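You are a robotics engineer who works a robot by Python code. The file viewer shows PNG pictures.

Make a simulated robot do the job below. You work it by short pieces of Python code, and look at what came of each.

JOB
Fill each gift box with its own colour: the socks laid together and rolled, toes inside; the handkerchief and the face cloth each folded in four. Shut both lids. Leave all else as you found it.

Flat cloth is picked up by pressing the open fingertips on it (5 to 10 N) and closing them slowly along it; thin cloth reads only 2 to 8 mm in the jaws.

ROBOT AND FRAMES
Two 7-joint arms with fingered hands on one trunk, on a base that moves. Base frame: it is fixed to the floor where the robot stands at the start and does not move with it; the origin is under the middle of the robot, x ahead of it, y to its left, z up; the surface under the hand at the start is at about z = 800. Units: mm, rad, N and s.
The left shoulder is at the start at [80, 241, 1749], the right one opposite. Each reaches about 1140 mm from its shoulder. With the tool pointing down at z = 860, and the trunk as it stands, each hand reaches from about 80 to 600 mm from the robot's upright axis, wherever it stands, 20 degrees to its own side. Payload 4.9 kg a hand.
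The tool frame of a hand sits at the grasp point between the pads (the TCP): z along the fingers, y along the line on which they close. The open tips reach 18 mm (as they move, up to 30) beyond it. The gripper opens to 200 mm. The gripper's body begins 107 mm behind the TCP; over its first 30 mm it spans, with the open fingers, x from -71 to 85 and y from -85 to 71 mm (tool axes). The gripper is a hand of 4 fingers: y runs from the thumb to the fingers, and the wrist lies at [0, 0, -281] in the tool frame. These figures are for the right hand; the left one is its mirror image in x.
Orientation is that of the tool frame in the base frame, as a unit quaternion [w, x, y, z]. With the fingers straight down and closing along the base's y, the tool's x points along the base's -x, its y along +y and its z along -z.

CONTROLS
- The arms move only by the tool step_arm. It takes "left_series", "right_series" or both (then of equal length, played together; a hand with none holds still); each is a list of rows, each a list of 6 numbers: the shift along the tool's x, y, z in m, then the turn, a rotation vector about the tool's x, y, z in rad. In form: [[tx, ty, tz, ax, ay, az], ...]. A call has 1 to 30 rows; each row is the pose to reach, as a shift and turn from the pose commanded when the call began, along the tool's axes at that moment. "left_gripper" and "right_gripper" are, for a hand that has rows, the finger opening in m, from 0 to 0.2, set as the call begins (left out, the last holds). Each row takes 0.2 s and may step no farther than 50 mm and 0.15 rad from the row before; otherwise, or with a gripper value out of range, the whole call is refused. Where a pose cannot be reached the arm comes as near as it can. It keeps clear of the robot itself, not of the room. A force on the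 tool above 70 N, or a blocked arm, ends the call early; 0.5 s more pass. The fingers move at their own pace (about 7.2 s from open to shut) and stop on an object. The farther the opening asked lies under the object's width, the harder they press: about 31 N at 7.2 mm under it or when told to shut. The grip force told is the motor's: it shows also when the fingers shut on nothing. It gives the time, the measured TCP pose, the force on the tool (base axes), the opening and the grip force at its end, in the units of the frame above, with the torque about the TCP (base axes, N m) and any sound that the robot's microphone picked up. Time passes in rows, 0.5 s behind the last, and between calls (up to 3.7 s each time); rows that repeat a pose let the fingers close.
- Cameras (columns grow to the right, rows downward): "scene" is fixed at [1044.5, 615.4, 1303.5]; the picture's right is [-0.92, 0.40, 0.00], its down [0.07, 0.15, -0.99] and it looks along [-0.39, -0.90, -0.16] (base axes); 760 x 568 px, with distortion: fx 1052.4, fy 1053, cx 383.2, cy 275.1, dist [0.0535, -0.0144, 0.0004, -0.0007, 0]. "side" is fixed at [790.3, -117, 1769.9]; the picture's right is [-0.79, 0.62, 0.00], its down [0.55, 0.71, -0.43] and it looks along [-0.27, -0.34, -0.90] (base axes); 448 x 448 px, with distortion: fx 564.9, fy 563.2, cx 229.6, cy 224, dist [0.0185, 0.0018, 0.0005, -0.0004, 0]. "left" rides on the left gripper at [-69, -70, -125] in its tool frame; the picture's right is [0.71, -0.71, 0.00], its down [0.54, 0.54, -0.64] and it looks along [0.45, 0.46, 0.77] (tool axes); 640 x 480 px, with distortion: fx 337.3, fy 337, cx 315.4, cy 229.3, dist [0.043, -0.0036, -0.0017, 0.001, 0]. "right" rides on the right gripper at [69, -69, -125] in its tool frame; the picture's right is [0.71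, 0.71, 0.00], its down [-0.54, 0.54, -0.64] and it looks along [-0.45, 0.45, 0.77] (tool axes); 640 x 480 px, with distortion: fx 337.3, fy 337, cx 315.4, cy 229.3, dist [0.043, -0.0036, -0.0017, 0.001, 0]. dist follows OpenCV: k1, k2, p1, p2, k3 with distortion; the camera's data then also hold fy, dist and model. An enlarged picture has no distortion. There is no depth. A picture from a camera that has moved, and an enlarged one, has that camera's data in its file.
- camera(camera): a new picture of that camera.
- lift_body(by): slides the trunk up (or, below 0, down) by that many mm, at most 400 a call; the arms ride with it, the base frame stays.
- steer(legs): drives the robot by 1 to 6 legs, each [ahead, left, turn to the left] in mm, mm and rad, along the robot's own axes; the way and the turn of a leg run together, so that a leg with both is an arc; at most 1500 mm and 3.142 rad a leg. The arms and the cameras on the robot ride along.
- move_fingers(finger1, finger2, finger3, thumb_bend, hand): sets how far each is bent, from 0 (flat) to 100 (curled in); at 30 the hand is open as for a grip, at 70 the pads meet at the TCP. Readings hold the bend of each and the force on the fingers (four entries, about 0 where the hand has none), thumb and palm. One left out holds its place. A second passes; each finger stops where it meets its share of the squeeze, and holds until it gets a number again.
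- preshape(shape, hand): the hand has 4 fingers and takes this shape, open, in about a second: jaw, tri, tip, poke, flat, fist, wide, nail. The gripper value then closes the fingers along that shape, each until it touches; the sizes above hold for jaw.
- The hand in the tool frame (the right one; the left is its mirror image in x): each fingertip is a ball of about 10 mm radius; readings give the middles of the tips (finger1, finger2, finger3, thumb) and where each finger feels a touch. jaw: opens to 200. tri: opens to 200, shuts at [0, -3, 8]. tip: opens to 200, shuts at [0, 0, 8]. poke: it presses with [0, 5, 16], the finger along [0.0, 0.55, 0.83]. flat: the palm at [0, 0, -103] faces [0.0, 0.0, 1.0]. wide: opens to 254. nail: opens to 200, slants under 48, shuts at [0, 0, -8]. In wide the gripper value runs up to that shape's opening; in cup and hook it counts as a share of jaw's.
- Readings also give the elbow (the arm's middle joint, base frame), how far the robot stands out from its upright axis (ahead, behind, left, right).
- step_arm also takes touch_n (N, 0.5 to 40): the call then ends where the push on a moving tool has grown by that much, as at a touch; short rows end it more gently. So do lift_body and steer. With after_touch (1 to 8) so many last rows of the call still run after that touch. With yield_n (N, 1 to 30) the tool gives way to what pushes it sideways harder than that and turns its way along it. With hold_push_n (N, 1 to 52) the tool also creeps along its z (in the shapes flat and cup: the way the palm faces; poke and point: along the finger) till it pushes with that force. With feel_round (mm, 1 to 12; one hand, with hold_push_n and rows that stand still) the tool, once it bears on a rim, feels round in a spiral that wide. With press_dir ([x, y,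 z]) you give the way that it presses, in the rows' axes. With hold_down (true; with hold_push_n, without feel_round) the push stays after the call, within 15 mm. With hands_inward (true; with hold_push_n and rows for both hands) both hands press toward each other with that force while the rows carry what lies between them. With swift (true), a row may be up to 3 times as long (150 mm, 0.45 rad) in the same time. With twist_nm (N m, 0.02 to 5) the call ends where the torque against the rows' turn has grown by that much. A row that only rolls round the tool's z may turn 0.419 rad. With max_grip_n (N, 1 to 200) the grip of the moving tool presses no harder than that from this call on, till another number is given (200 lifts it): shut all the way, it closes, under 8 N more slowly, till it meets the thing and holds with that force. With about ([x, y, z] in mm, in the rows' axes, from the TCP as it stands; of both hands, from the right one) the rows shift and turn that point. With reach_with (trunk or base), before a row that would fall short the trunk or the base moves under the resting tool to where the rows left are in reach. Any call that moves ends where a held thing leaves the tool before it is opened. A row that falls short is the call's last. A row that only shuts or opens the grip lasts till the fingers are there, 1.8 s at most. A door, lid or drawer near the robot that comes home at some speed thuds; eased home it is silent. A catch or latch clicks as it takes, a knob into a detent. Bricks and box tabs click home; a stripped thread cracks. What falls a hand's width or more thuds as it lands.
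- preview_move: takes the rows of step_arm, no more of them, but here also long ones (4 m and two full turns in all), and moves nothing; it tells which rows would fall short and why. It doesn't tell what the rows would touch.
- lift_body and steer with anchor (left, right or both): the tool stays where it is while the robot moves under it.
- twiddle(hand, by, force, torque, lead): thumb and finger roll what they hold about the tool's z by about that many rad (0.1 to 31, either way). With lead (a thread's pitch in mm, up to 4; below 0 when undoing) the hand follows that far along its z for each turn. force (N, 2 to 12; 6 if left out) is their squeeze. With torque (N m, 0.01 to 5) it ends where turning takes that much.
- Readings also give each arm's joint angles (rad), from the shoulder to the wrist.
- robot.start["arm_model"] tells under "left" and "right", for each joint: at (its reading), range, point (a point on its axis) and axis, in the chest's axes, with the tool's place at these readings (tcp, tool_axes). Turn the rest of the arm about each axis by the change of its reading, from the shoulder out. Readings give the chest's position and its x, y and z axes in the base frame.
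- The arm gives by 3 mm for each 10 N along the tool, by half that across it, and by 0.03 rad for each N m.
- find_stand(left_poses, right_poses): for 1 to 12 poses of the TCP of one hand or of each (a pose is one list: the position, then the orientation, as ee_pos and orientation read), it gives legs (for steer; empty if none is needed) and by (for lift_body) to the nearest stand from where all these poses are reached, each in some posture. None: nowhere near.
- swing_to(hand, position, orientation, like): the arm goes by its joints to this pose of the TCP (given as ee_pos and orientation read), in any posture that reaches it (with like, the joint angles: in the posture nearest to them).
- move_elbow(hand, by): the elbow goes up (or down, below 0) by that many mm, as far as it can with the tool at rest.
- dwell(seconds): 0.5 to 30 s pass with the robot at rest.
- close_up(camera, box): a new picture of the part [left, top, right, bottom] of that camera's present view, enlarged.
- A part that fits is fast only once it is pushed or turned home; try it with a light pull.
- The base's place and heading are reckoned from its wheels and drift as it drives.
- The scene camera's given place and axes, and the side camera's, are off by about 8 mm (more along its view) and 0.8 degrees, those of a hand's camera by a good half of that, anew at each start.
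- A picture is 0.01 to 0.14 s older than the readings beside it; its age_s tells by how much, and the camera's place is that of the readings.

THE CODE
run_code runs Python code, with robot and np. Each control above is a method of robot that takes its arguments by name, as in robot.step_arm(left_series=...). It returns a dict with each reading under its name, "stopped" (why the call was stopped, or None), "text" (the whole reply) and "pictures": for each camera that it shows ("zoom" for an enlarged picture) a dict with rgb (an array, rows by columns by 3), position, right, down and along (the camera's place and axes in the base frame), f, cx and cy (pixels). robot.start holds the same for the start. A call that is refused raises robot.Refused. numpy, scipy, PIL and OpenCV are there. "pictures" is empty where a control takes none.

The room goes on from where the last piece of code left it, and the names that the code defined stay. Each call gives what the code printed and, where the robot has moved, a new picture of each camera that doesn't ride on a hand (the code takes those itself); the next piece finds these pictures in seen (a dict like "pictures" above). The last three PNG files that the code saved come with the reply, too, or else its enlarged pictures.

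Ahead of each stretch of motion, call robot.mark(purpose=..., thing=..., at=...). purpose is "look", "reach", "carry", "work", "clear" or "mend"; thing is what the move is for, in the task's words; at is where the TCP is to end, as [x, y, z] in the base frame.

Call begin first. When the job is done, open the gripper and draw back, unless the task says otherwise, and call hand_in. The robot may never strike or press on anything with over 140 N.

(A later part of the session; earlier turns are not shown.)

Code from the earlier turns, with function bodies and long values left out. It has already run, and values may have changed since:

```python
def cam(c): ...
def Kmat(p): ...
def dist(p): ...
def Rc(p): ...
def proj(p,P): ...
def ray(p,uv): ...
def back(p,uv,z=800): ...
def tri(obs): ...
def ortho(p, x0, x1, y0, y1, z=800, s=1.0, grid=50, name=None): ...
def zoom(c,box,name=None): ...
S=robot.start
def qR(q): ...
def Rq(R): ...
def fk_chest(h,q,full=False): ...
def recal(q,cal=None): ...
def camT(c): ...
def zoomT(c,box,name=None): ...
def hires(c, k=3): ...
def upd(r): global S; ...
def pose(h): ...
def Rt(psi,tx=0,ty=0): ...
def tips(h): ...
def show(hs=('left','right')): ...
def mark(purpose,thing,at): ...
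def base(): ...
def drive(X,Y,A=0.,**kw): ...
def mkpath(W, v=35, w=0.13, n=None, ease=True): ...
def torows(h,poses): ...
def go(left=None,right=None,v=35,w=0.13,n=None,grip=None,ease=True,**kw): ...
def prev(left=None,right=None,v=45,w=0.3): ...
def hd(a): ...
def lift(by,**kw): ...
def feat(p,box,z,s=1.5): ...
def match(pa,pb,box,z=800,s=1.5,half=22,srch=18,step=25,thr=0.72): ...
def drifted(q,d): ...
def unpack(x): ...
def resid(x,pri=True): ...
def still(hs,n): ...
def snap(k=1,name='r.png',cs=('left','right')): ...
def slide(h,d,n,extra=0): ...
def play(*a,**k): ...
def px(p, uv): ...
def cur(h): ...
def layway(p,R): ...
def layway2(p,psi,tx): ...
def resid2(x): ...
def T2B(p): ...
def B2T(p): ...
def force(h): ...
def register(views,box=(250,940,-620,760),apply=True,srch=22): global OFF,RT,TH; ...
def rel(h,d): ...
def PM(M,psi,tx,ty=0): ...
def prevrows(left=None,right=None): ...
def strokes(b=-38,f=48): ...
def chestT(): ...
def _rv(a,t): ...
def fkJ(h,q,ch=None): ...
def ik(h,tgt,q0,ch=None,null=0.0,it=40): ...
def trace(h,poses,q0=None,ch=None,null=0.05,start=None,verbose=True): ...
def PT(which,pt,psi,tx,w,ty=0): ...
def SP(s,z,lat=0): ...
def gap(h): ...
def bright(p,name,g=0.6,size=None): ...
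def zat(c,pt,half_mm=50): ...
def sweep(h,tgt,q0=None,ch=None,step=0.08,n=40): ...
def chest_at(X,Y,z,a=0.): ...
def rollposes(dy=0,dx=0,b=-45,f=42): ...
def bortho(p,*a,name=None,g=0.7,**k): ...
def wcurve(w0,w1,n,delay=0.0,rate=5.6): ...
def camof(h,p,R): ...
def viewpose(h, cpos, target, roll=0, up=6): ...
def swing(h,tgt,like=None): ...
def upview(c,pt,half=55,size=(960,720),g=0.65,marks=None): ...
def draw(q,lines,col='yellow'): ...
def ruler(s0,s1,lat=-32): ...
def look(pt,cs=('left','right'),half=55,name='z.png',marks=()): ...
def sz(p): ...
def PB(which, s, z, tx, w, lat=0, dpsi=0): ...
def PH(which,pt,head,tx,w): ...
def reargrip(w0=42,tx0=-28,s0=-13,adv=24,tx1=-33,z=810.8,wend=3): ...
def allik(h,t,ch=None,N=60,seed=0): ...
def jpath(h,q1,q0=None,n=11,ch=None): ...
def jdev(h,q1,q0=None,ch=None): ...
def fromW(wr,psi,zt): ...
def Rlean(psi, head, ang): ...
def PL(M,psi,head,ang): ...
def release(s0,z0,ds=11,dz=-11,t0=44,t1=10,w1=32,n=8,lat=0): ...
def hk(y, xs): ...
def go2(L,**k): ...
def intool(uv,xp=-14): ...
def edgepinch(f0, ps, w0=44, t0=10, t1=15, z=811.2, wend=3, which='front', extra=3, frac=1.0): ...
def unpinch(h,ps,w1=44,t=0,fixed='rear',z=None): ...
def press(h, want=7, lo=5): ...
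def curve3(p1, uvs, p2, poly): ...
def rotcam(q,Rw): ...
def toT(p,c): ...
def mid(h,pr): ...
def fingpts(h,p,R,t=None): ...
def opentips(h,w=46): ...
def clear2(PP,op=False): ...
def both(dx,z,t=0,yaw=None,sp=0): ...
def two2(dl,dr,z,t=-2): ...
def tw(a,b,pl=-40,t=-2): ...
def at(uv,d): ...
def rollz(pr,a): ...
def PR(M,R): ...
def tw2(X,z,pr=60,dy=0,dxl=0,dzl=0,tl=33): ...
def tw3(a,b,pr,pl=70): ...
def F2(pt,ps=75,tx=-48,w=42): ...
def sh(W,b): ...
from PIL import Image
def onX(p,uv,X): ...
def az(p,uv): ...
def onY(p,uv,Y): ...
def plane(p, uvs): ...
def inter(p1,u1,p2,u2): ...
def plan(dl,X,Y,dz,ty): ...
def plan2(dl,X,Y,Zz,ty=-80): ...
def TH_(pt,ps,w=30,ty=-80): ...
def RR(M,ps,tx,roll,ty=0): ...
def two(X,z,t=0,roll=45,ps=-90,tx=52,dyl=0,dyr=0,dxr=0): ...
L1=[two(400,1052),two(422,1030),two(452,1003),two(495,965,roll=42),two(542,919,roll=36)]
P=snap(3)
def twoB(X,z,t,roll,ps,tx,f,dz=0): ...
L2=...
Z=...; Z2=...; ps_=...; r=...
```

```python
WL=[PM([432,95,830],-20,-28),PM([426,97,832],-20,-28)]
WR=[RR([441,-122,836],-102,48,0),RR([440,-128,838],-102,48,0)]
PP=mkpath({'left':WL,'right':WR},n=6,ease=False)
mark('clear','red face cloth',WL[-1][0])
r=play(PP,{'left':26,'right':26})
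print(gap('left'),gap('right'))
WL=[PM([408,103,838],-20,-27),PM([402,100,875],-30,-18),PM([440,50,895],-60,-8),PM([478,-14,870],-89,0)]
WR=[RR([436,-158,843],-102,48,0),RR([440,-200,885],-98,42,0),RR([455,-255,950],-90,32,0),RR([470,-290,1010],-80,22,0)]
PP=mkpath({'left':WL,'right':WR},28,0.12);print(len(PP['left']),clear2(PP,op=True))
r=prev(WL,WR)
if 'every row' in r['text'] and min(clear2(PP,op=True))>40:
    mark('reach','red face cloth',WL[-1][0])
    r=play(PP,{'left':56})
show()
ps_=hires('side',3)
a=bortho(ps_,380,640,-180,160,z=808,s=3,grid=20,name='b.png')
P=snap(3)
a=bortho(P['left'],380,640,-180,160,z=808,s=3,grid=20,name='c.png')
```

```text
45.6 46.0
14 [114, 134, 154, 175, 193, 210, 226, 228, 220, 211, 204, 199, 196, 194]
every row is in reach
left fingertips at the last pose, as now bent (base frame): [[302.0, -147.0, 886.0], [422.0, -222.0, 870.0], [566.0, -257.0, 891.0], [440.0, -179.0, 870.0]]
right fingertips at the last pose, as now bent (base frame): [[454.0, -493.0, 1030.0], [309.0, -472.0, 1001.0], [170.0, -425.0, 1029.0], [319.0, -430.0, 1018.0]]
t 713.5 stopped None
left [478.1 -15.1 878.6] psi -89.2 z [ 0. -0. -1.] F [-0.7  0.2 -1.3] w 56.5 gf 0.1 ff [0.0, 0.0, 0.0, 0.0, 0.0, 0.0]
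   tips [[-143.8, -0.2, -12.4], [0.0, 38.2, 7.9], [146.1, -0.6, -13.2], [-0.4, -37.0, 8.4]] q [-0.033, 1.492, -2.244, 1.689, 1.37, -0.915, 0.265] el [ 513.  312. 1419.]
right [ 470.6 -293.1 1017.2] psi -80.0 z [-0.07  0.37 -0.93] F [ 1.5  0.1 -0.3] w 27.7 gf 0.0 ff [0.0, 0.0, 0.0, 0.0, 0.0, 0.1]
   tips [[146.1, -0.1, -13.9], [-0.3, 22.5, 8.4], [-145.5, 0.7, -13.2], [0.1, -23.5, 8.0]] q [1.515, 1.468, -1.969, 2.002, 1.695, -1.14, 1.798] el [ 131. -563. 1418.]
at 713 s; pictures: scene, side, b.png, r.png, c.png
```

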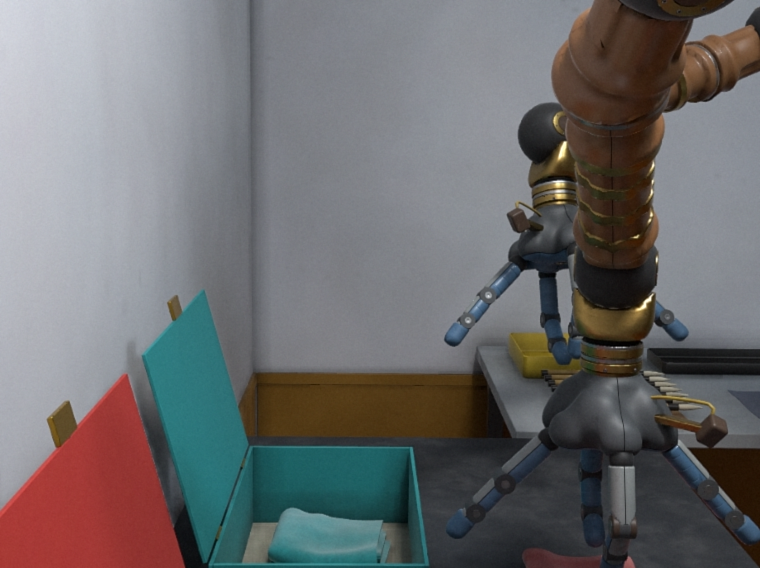

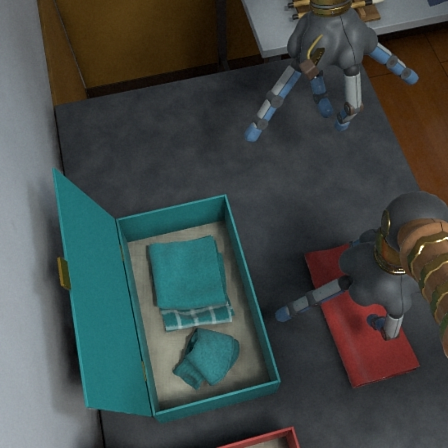

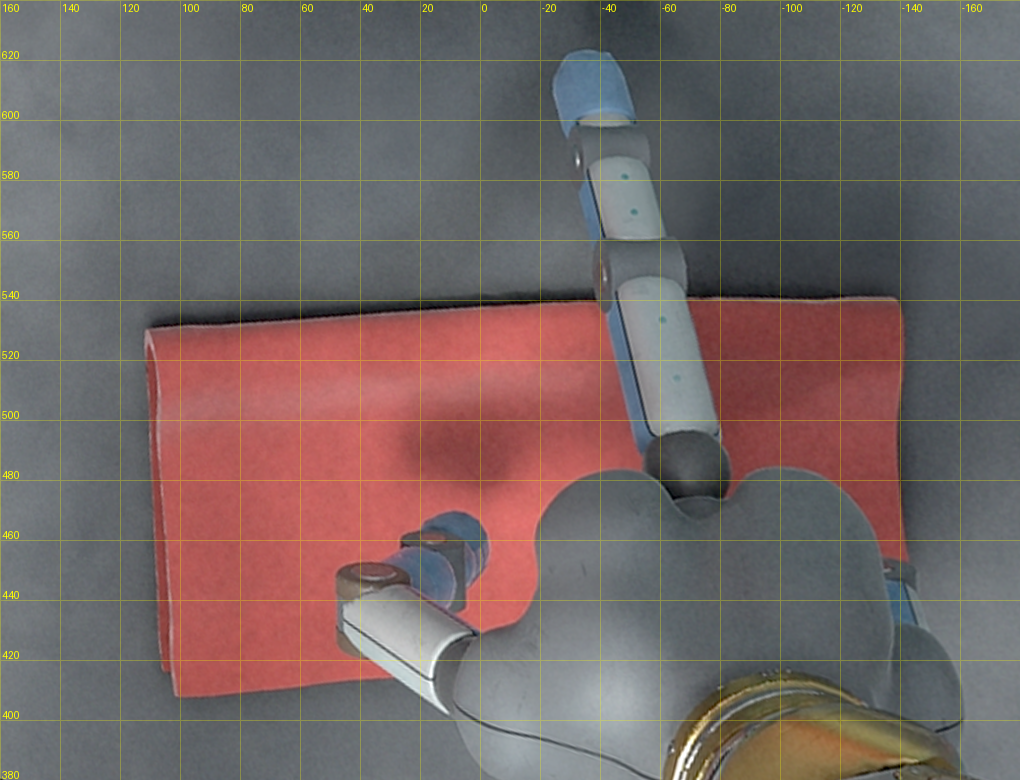

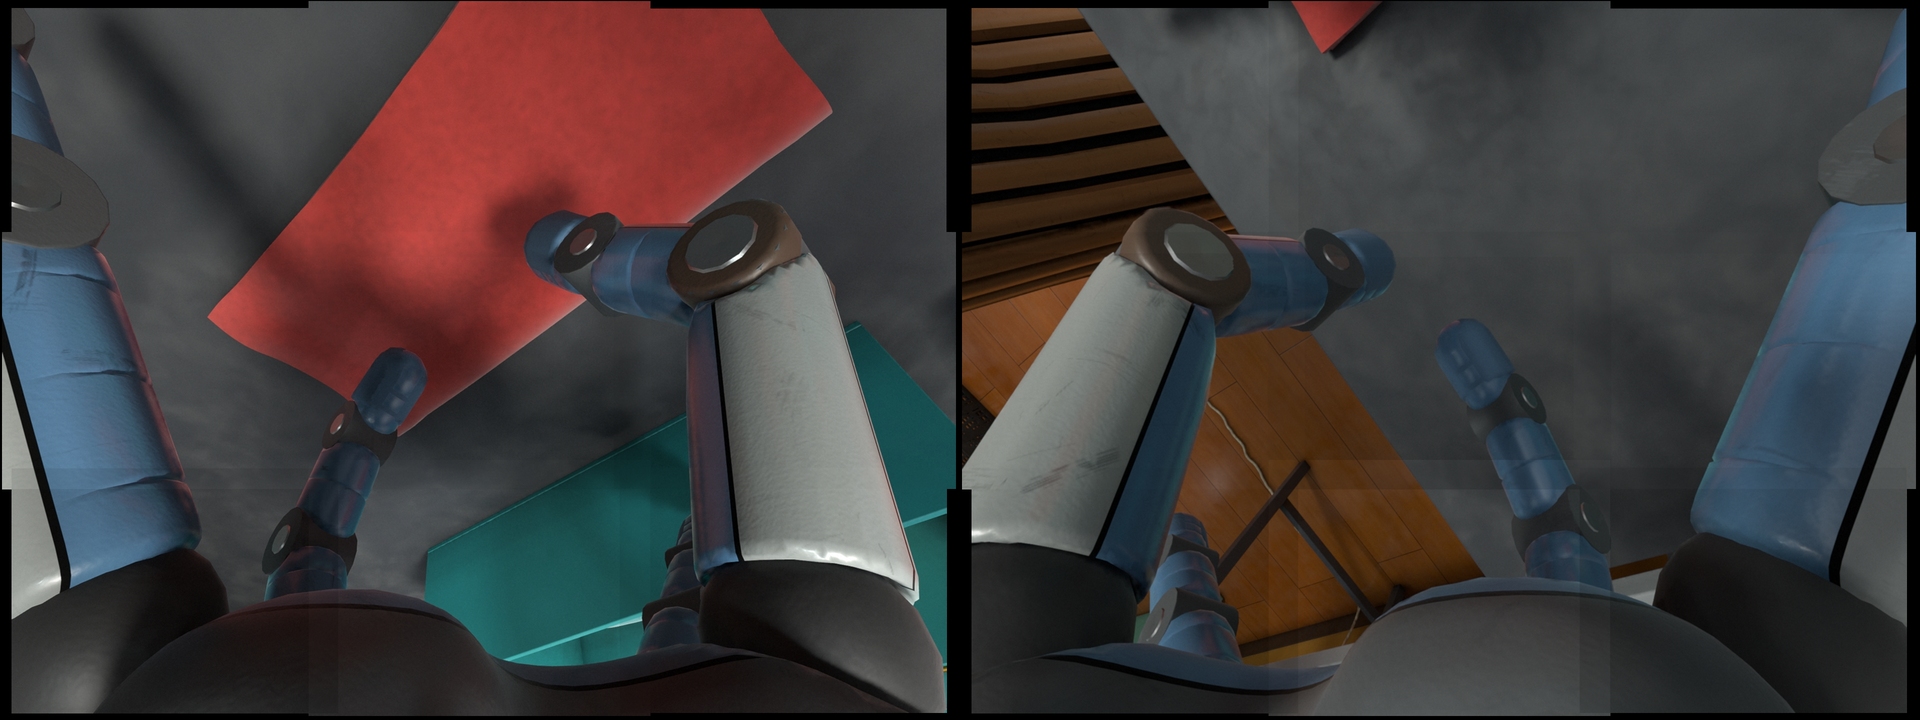

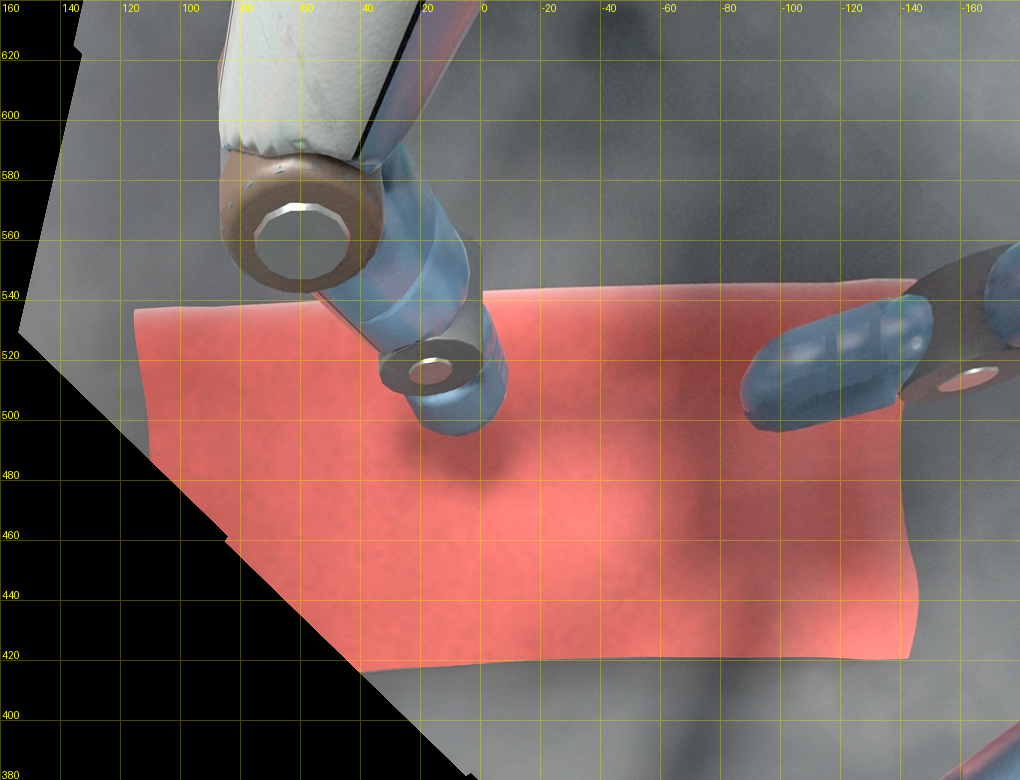

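```python
Gc=np.array([480,-16,812.])
W=[PM(Gc+[0,0,20],-88,0),PM(Gc,-88,0)]
mark('reach','red face cloth',W[-1][0])
r=go(left=W,v=20)
print(force('left'));print(press('left',8,6))
show(['left'])
mark('work','red face cloth',W[-1][0])
r=play(still(['left'],13),{'left':0},hold_push_n=8)
show(['left']);print(gap('left'))
Z=look(Gc,cs=('side','left'),half=90,name='z.png')
```

```text
!! off left 3.4
[0.62695037 0.8166598  7.8       ]
7.799999999999998
t 714.9 stopped None
left [480.3 -17.1 823.2] psi -88.4 z [ 0.  0. -1.] F [0.6 0.8 7.8] w 57.2 gf 0.2 ff [0.0, 0.0, 0.1, 0.0, 0.0, 0.0]
   tips [[-143.8, -0.2, -12.4], [-0.3, 36.6, 7.1], [146.1, -0.6, -13.2], [-0.4, -37.0, 8.4]] q [-0.031, 1.353, -2.225, 1.567, 1.295, -0.934, 0.225] el [ 500.  313. 1360.]
t 719.6 stopped None
left [480.5 -17.1 823.7] psi -88.4 z [ 0.  0. -1.] F [0.2 2.  7.7] w 5.4 gf 13.8 ff [0.0, 0.0, 0.0, 0.1, 0.0, 0.0]
   tips [[-116.6, -0.3, 5.5], [0.8, 15.2, 8.1], [115.6, 0.0, 5.4], [0.0, -9.8, 7.6]] q [-0.03, 1.353, -2.224, 1.569, 1.295, -0.934, 0.225] el [ 500.  313. 1360.]
25.0
at 720 s; pictures: scene, side, z.png
```

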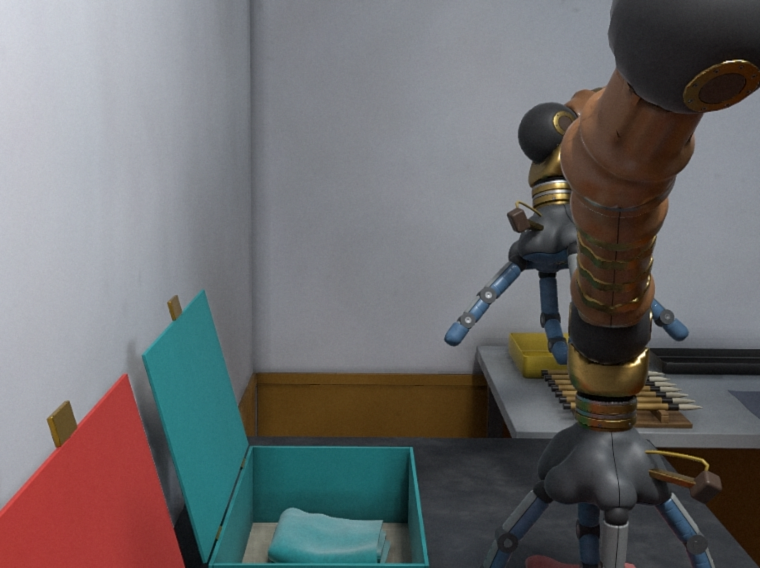

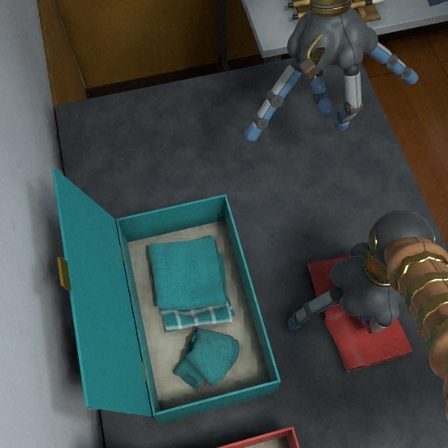

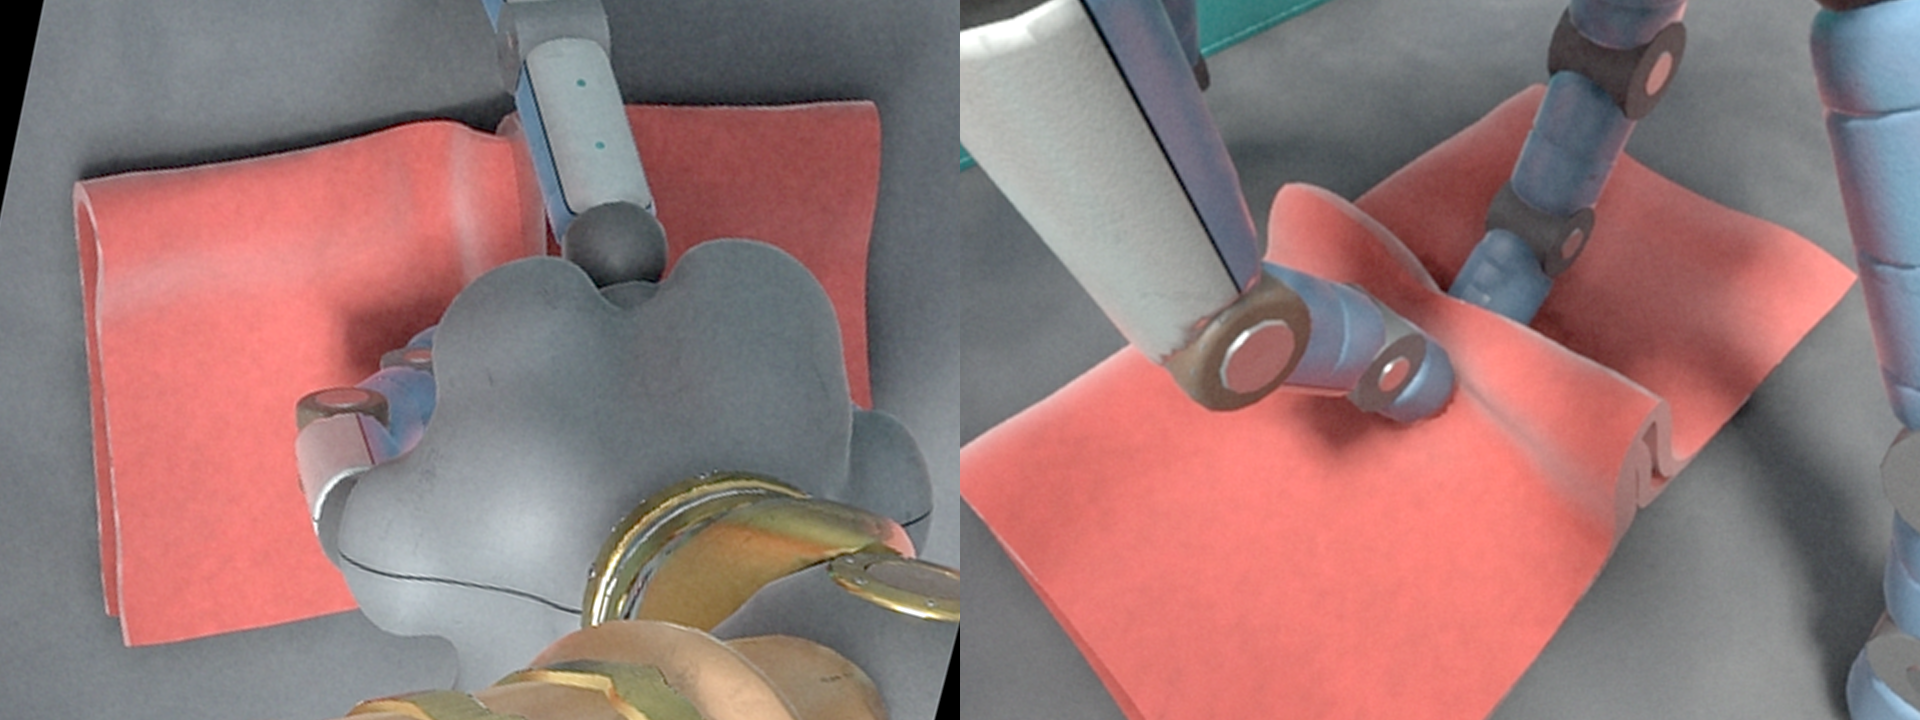

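```python
W=[PM([481,-16,850],-88,0),PM([490,-8,935],-88,0),PM([530,50,1025],-88,0)]
mark('carry','red face cloth',W[-1][0])
r=go(left=W,v=24)
show(['left']);print(gap('left'))
r=upd(robot.move_fingers(finger1=48,finger3=48,hand='left'));print(S['left_bend'],S['left_fingertips'])
Z=look([530,50,965],cs=('scene','left'),half=100,name='z.png')
```

```text
t 722.5 stopped None
left [ 529.    51.  1031.8] psi -87.9 z [-0.   -0.01 -1.  ] F [-0.5  1.1 -1.7] w 5.0 gf 13.9 ff [0.0, 0.0, 0.0, 0.0, 0.0, 0.0]
   tips [[-116.6, -0.3, 5.5], [0.8, 15.2, 8.1], [115.6, 0.0, 5.4], [0.0, -9.8, 7.6]] q [0.223, 1.691, -2.051, 1.897, 1.529, -1.068, 0.126] el [ 514.  421. 1512.]
25.0
[36.0, 68.0, 37.0, 70.0] [[-93.0, 0.0, 12.4], [0.8, 15.2, 8.1], [92.5, -0.3, 13.4], [0.0, -9.8, 7.6]]
at 724 s; pictures: scene, side, z.png
```

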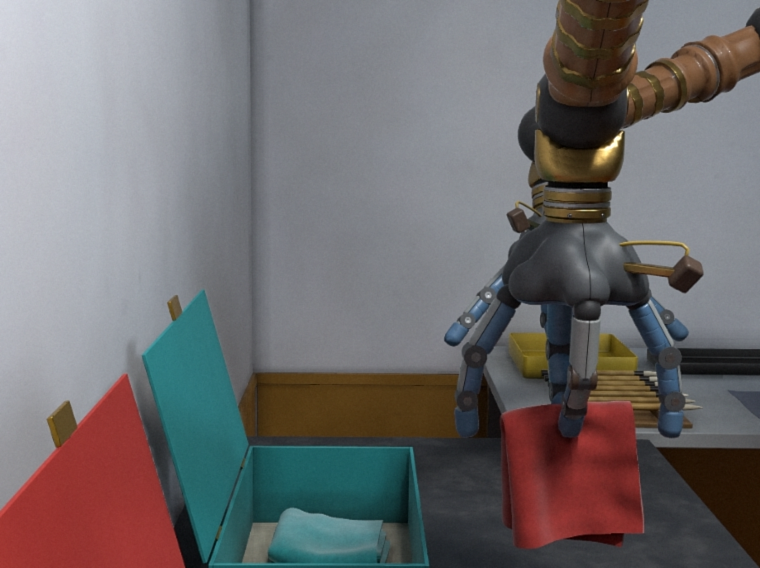

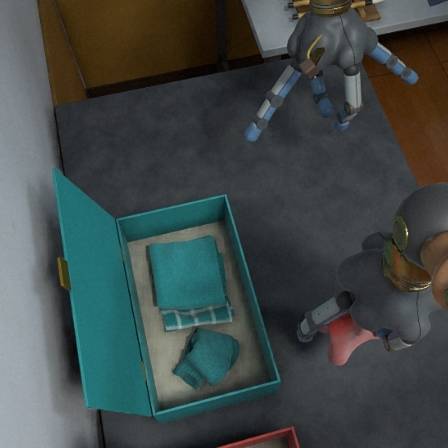

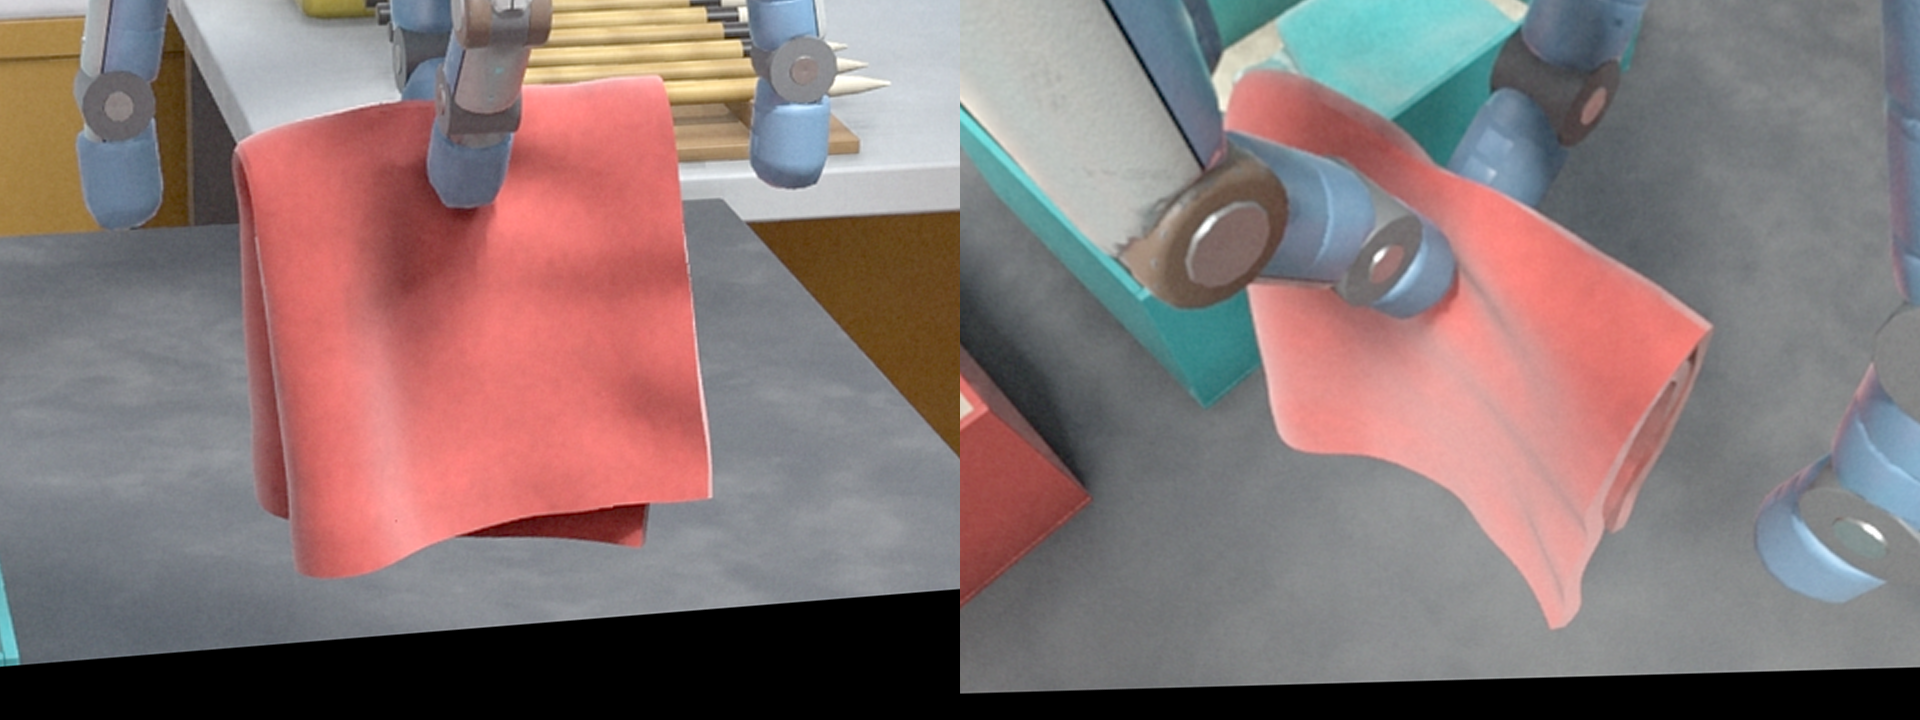

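```python
W=[PM((610,250,1040),-88,0),PM((744,438,1034),-88.6,0)]
mark('carry','red face cloth',W[-1][0])
r=go(left=W,v=34)
show(['left']);print(gap('left'),S['left_bend'])
P=snap(3)
a=bortho(P['left'],600,920,100,560,z=896,s=2.5,grid=20,name='b.png')
```

```text
t 727.6 stopped None
left [ 744.1  438.9 1042.5] psi -88.5 z [ 0.    0.01 -1.  ] F [-0.2  1.4 -1. ] w 51.5 gf 0.0 ff [0.1, 0.0, 0.0, 0.0, 0.0, 0.0]
   tips [[-65.6, -0.3, 7.3], [0.8, 15.2, 8.1], [65.6, 0.0, 8.6], [0.0, -9.8, 7.6]] q [0.744, 1.695, -2.079, 1.491, 1.742, -1.079, -0.866] el [ 424.  634. 1514.]
25.0 [48.0, 68.0, 48.0, 70.0]
at 728 s; pictures: scene, side, r.png, b.png
```

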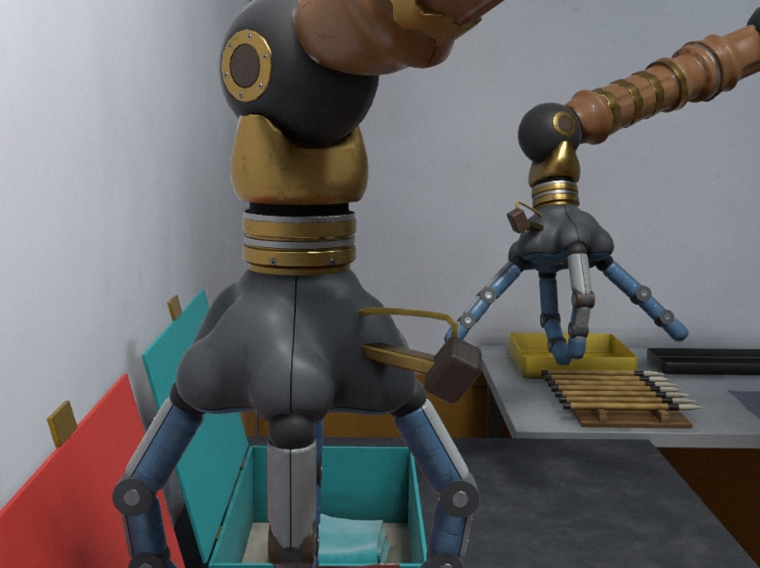

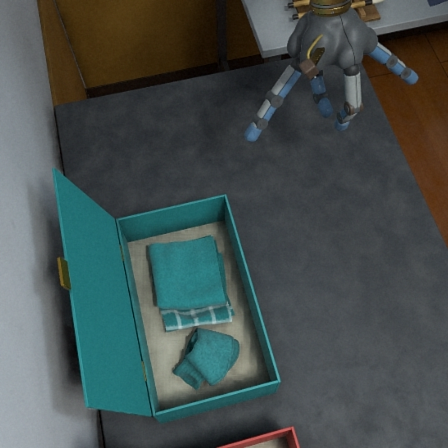

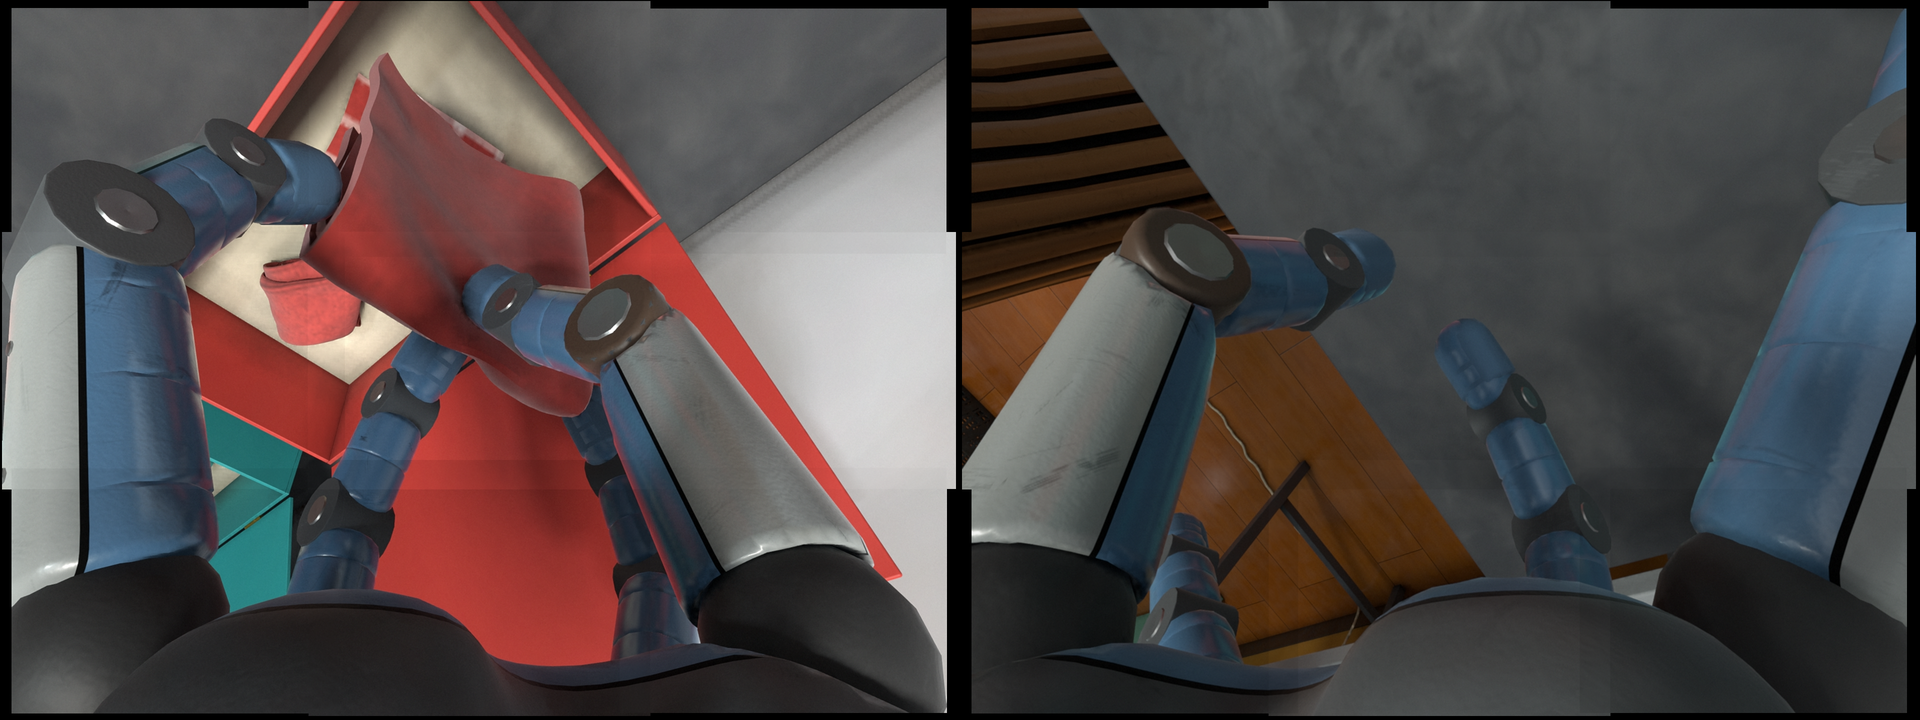

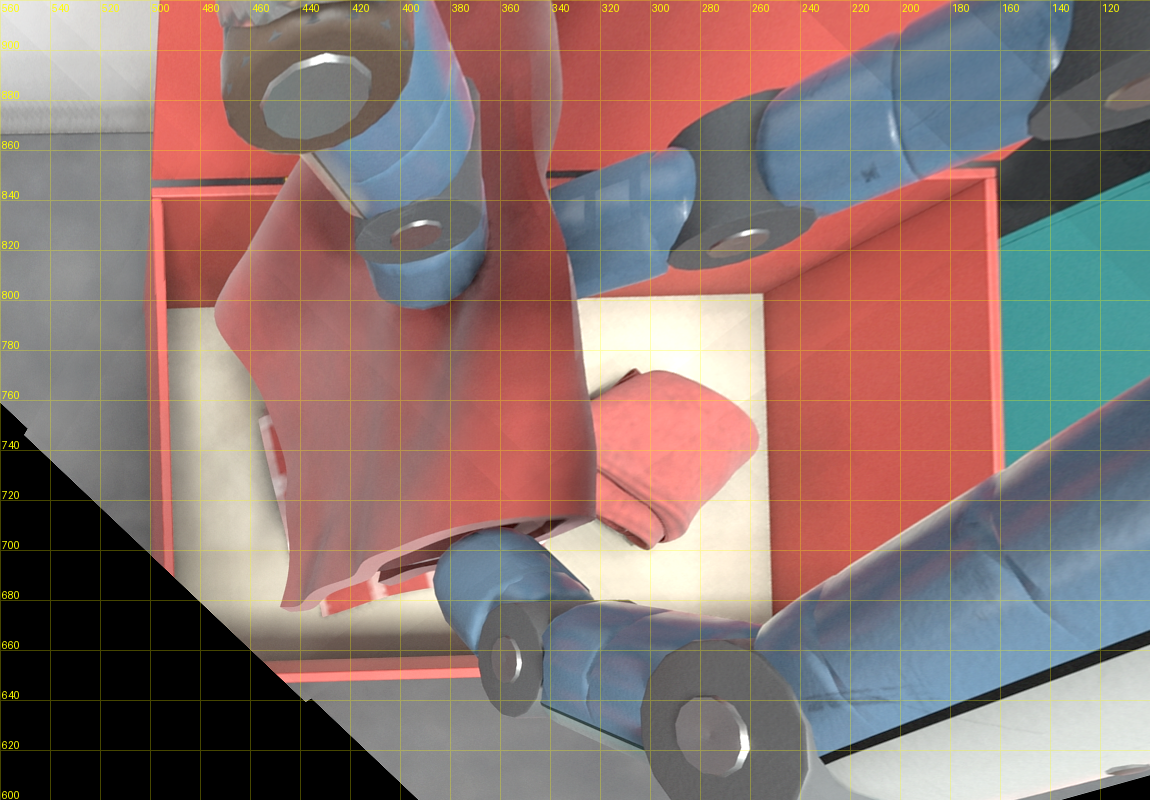

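```python
ps=-88.6
W=[PM((747,446,990),ps,4),PM((747,452,952),ps,10),PM((747,460,926),ps,16),PM((747,469,918),ps,19),PM((747,467,909),ps,21),PM((747.5,444,903),ps,23),PM((748,418,893),ps,24),PM((748.5,394,882),ps,24),PM((749,376,874),ps,24)]
r=prev(W)
mark('carry','red face cloth',W[-1][0])
r=go(left=W,v=13,w=0.08)
show(['left']);print(gap('left'))
V=look((750,410,835),('left',),110,'a.png')
pl=hires('left',3)
a=bortho(pl,640,860,240,500,z=812,s=4,grid=20,name='b.png')
```

```text
every row is in reach
left fingertips at the last pose, as now bent (base frame): [[775.0, 75.0, 875.0], [831.0, 38.0, 869.0], [896.0, 26.0, 875.0], [839.0, 59.0, 879.0]]
t 732.8 stopped None
left [749.7 373.8 882.4] psi -88.7 z [-0.01  0.41 -0.91] F [ 0.7  2.4 -2.1] w 51.5 gf 0.1 ff [0.1, 0.0, 0.1, 0.1, 0.1, 0.0]
   tips [[-65.6, -0.3, 7.3], [-0.4, 14.2, 7.2], [65.6, 0.0, 8.6], [0.0, -11.0, 9.0]] q [0.358, 1.408, -2.196, 1.168, 1.386, -1.267, -0.585] el [ 492.  480. 1384.]
25.3
at 733 s; pictures: scene, side, a.png, b.png
```

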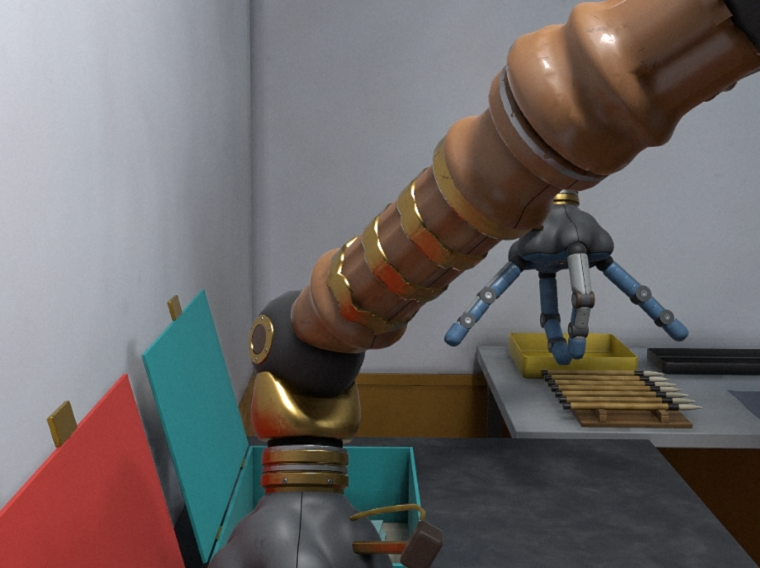

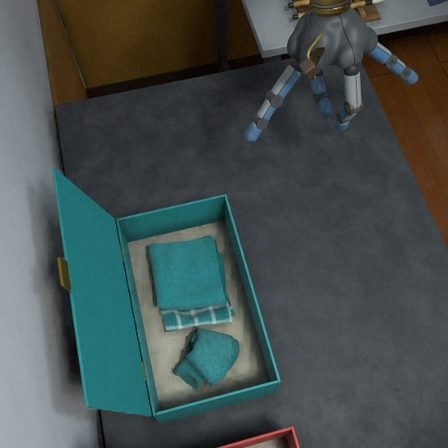

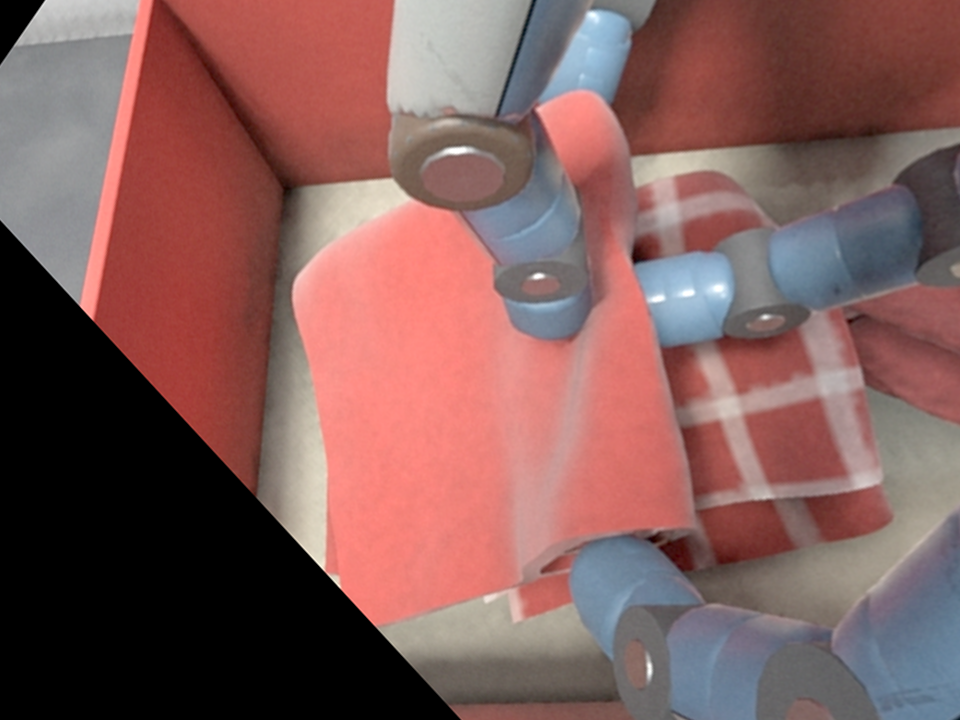

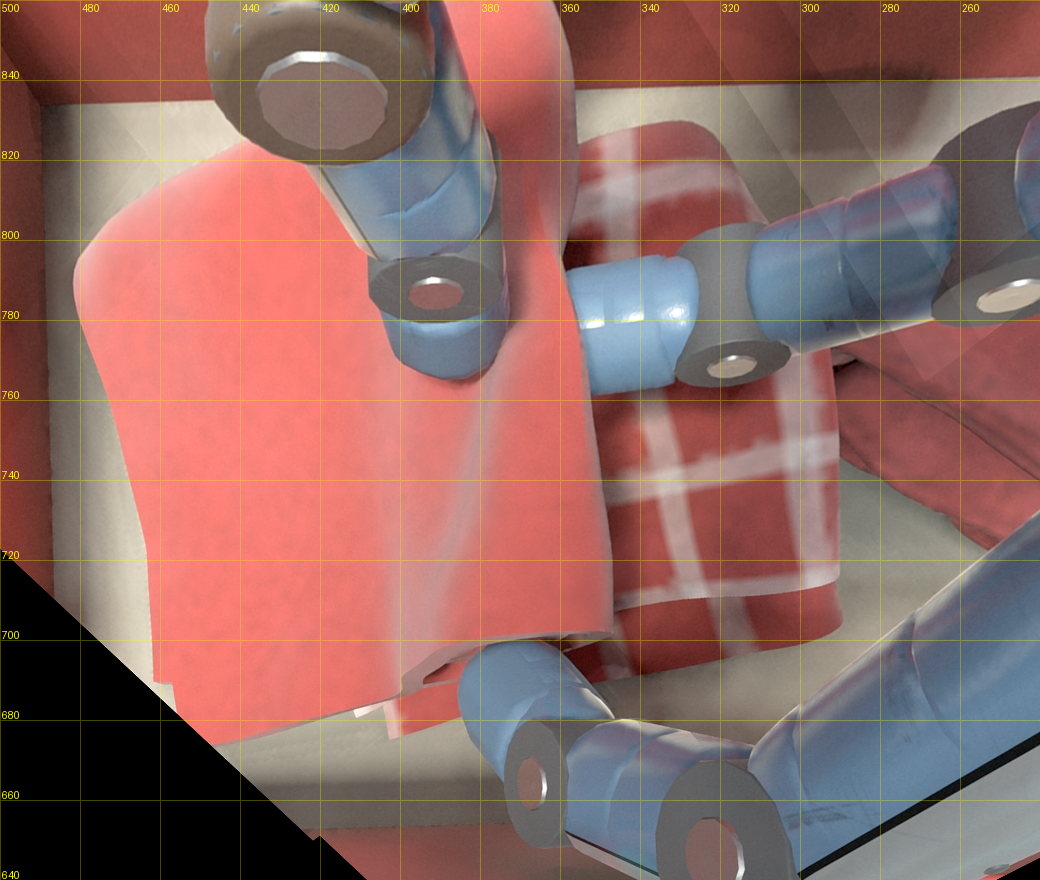

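```python
r=go(left=[PM((749,362,867),ps,26)],v=8,w=0.06)
print(force('left'))
mark('clear','red face cloth',(720,340,1000))
r=upd(robot.move_fingers(finger2=58,thumb_bend=58,hand='left'))
show(['left'])
V=look((750,400,835),('left',),110,'a.png')
```

```text
[ 0.65449478  0.50163392 -2.3       ]
t 735.2 stopped None
left [748.8 358.5 873.6] psi -88.6 z [-0.01  0.44 -0.9 ] F [ 0.7  0.4 -2.3] w 56.2 gf 0.1 ff [0.1, 0.0, 0.1, 0.1, 0.0, 0.0]
   tips [[-65.6, -0.3, 7.3], [0.0, 24.9, 6.8], [65.6, 0.0, 8.6], [-0.8, -26.8, 6.8]] q [0.305, 1.386, -2.201, 1.126, 1.372, -1.293, -0.56] el [ 495.  458. 1374.]
at 735 s; pictures: scene, side, a.png
```

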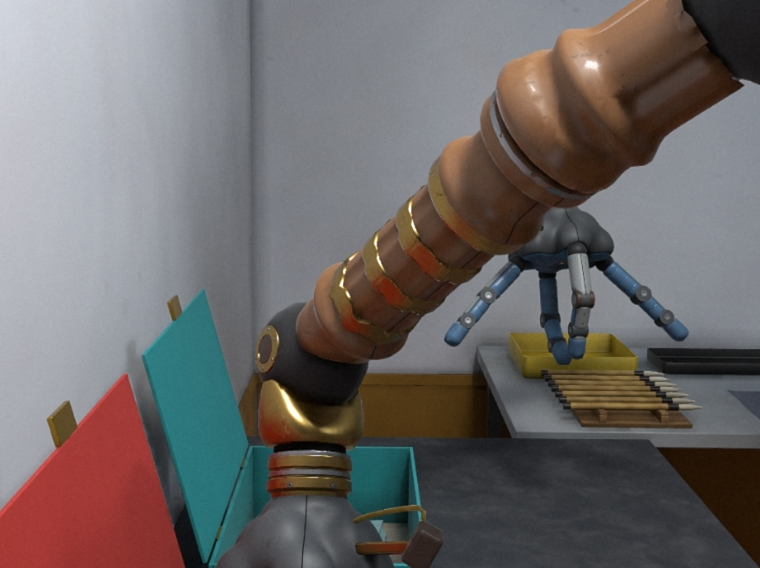

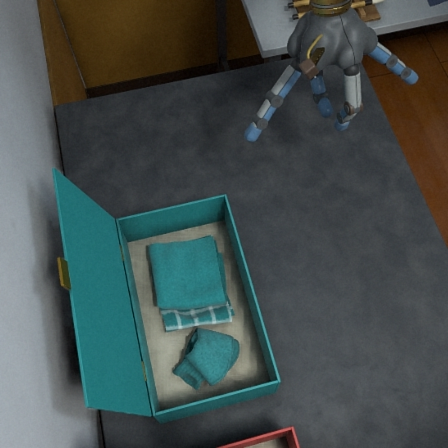

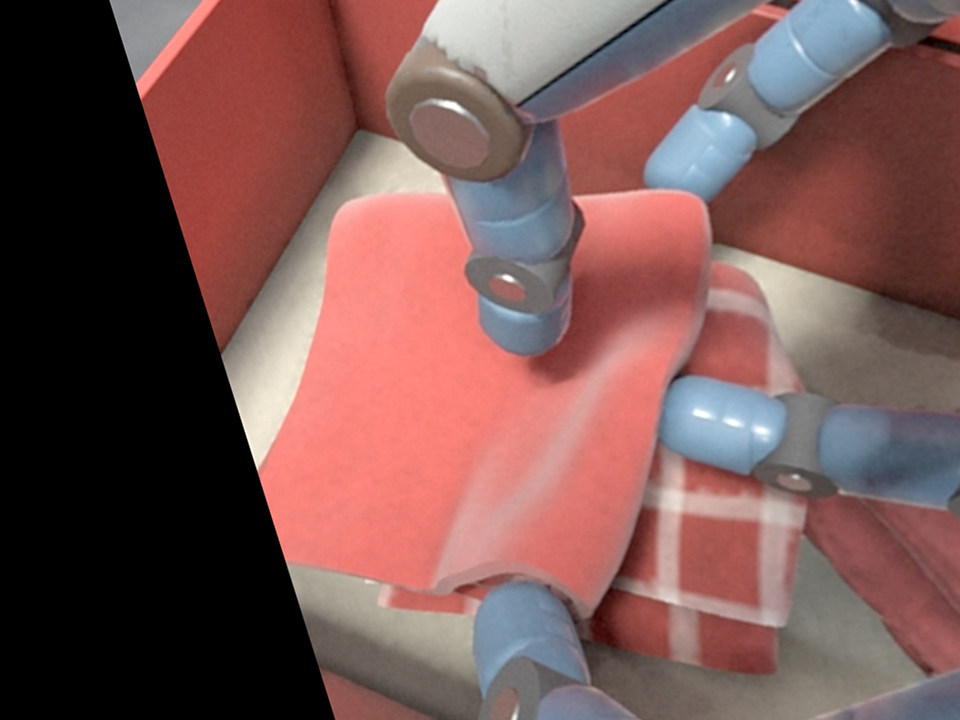

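```python
print(tips('left').round())
V=look(tips('left')[0],('left',),35,'a.png')
im=V['left']['rgb'].astype(float)
Image.fromarray(np.clip((im/255)**0.8*280,0,255).astype(np.uint8)).save('a.png')
```

```text
[[683. 360. 867.]
 [749. 339. 857.]
 [814. 364. 866.]
 [747. 386. 879.]]
at 737 s; pictures: a.png
```

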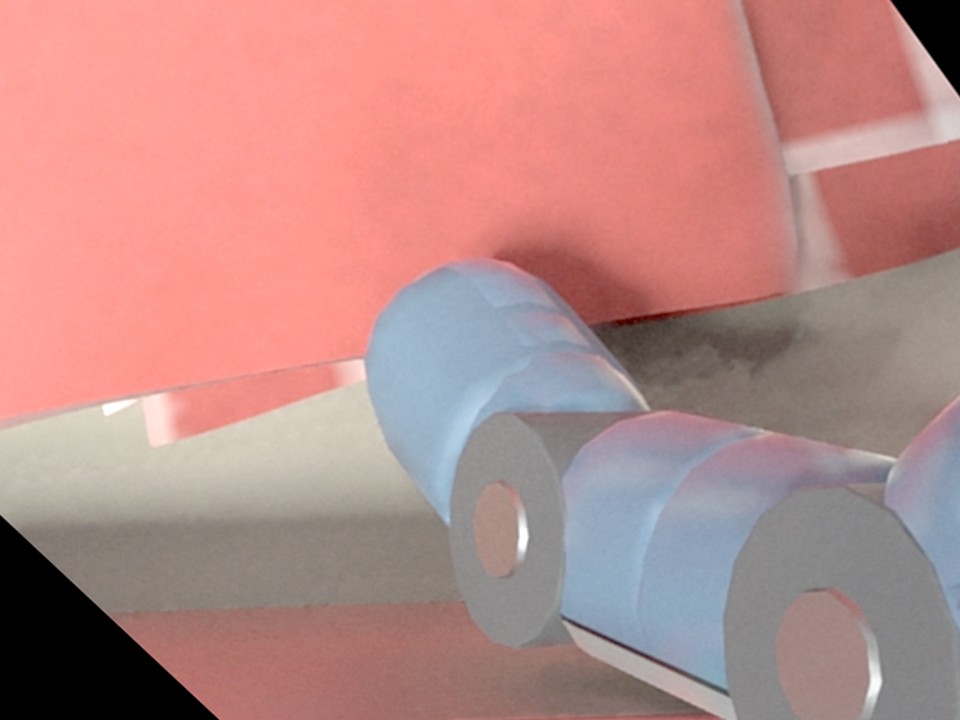

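```python
show(['left','right'])
print(tips('left'))
import inspect
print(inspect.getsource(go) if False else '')
P=snap(1)
print(P.keys())
from PIL import Image
Image.fromarray(P['left']['rgb']).save('l.png')
Image.fromarray(P['scene']['rgb']).save('s.png')
```

```text
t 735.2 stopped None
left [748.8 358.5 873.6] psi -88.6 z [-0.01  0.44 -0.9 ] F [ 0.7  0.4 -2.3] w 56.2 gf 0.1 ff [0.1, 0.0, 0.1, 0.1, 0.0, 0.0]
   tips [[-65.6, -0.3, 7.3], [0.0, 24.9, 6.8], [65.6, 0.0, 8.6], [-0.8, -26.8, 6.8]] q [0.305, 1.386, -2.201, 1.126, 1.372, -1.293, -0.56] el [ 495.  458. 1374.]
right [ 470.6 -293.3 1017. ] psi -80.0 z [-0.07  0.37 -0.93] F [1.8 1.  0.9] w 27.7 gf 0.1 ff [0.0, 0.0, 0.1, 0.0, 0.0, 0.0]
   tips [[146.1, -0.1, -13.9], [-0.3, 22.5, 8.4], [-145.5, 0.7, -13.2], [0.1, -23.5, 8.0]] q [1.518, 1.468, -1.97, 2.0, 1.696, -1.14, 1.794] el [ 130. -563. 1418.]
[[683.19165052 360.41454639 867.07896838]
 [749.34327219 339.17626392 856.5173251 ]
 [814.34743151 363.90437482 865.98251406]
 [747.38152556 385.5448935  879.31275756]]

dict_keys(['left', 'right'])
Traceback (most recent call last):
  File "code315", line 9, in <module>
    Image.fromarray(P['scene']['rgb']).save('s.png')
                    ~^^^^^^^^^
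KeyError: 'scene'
at 737 s; pictures: r.png, l.png
```

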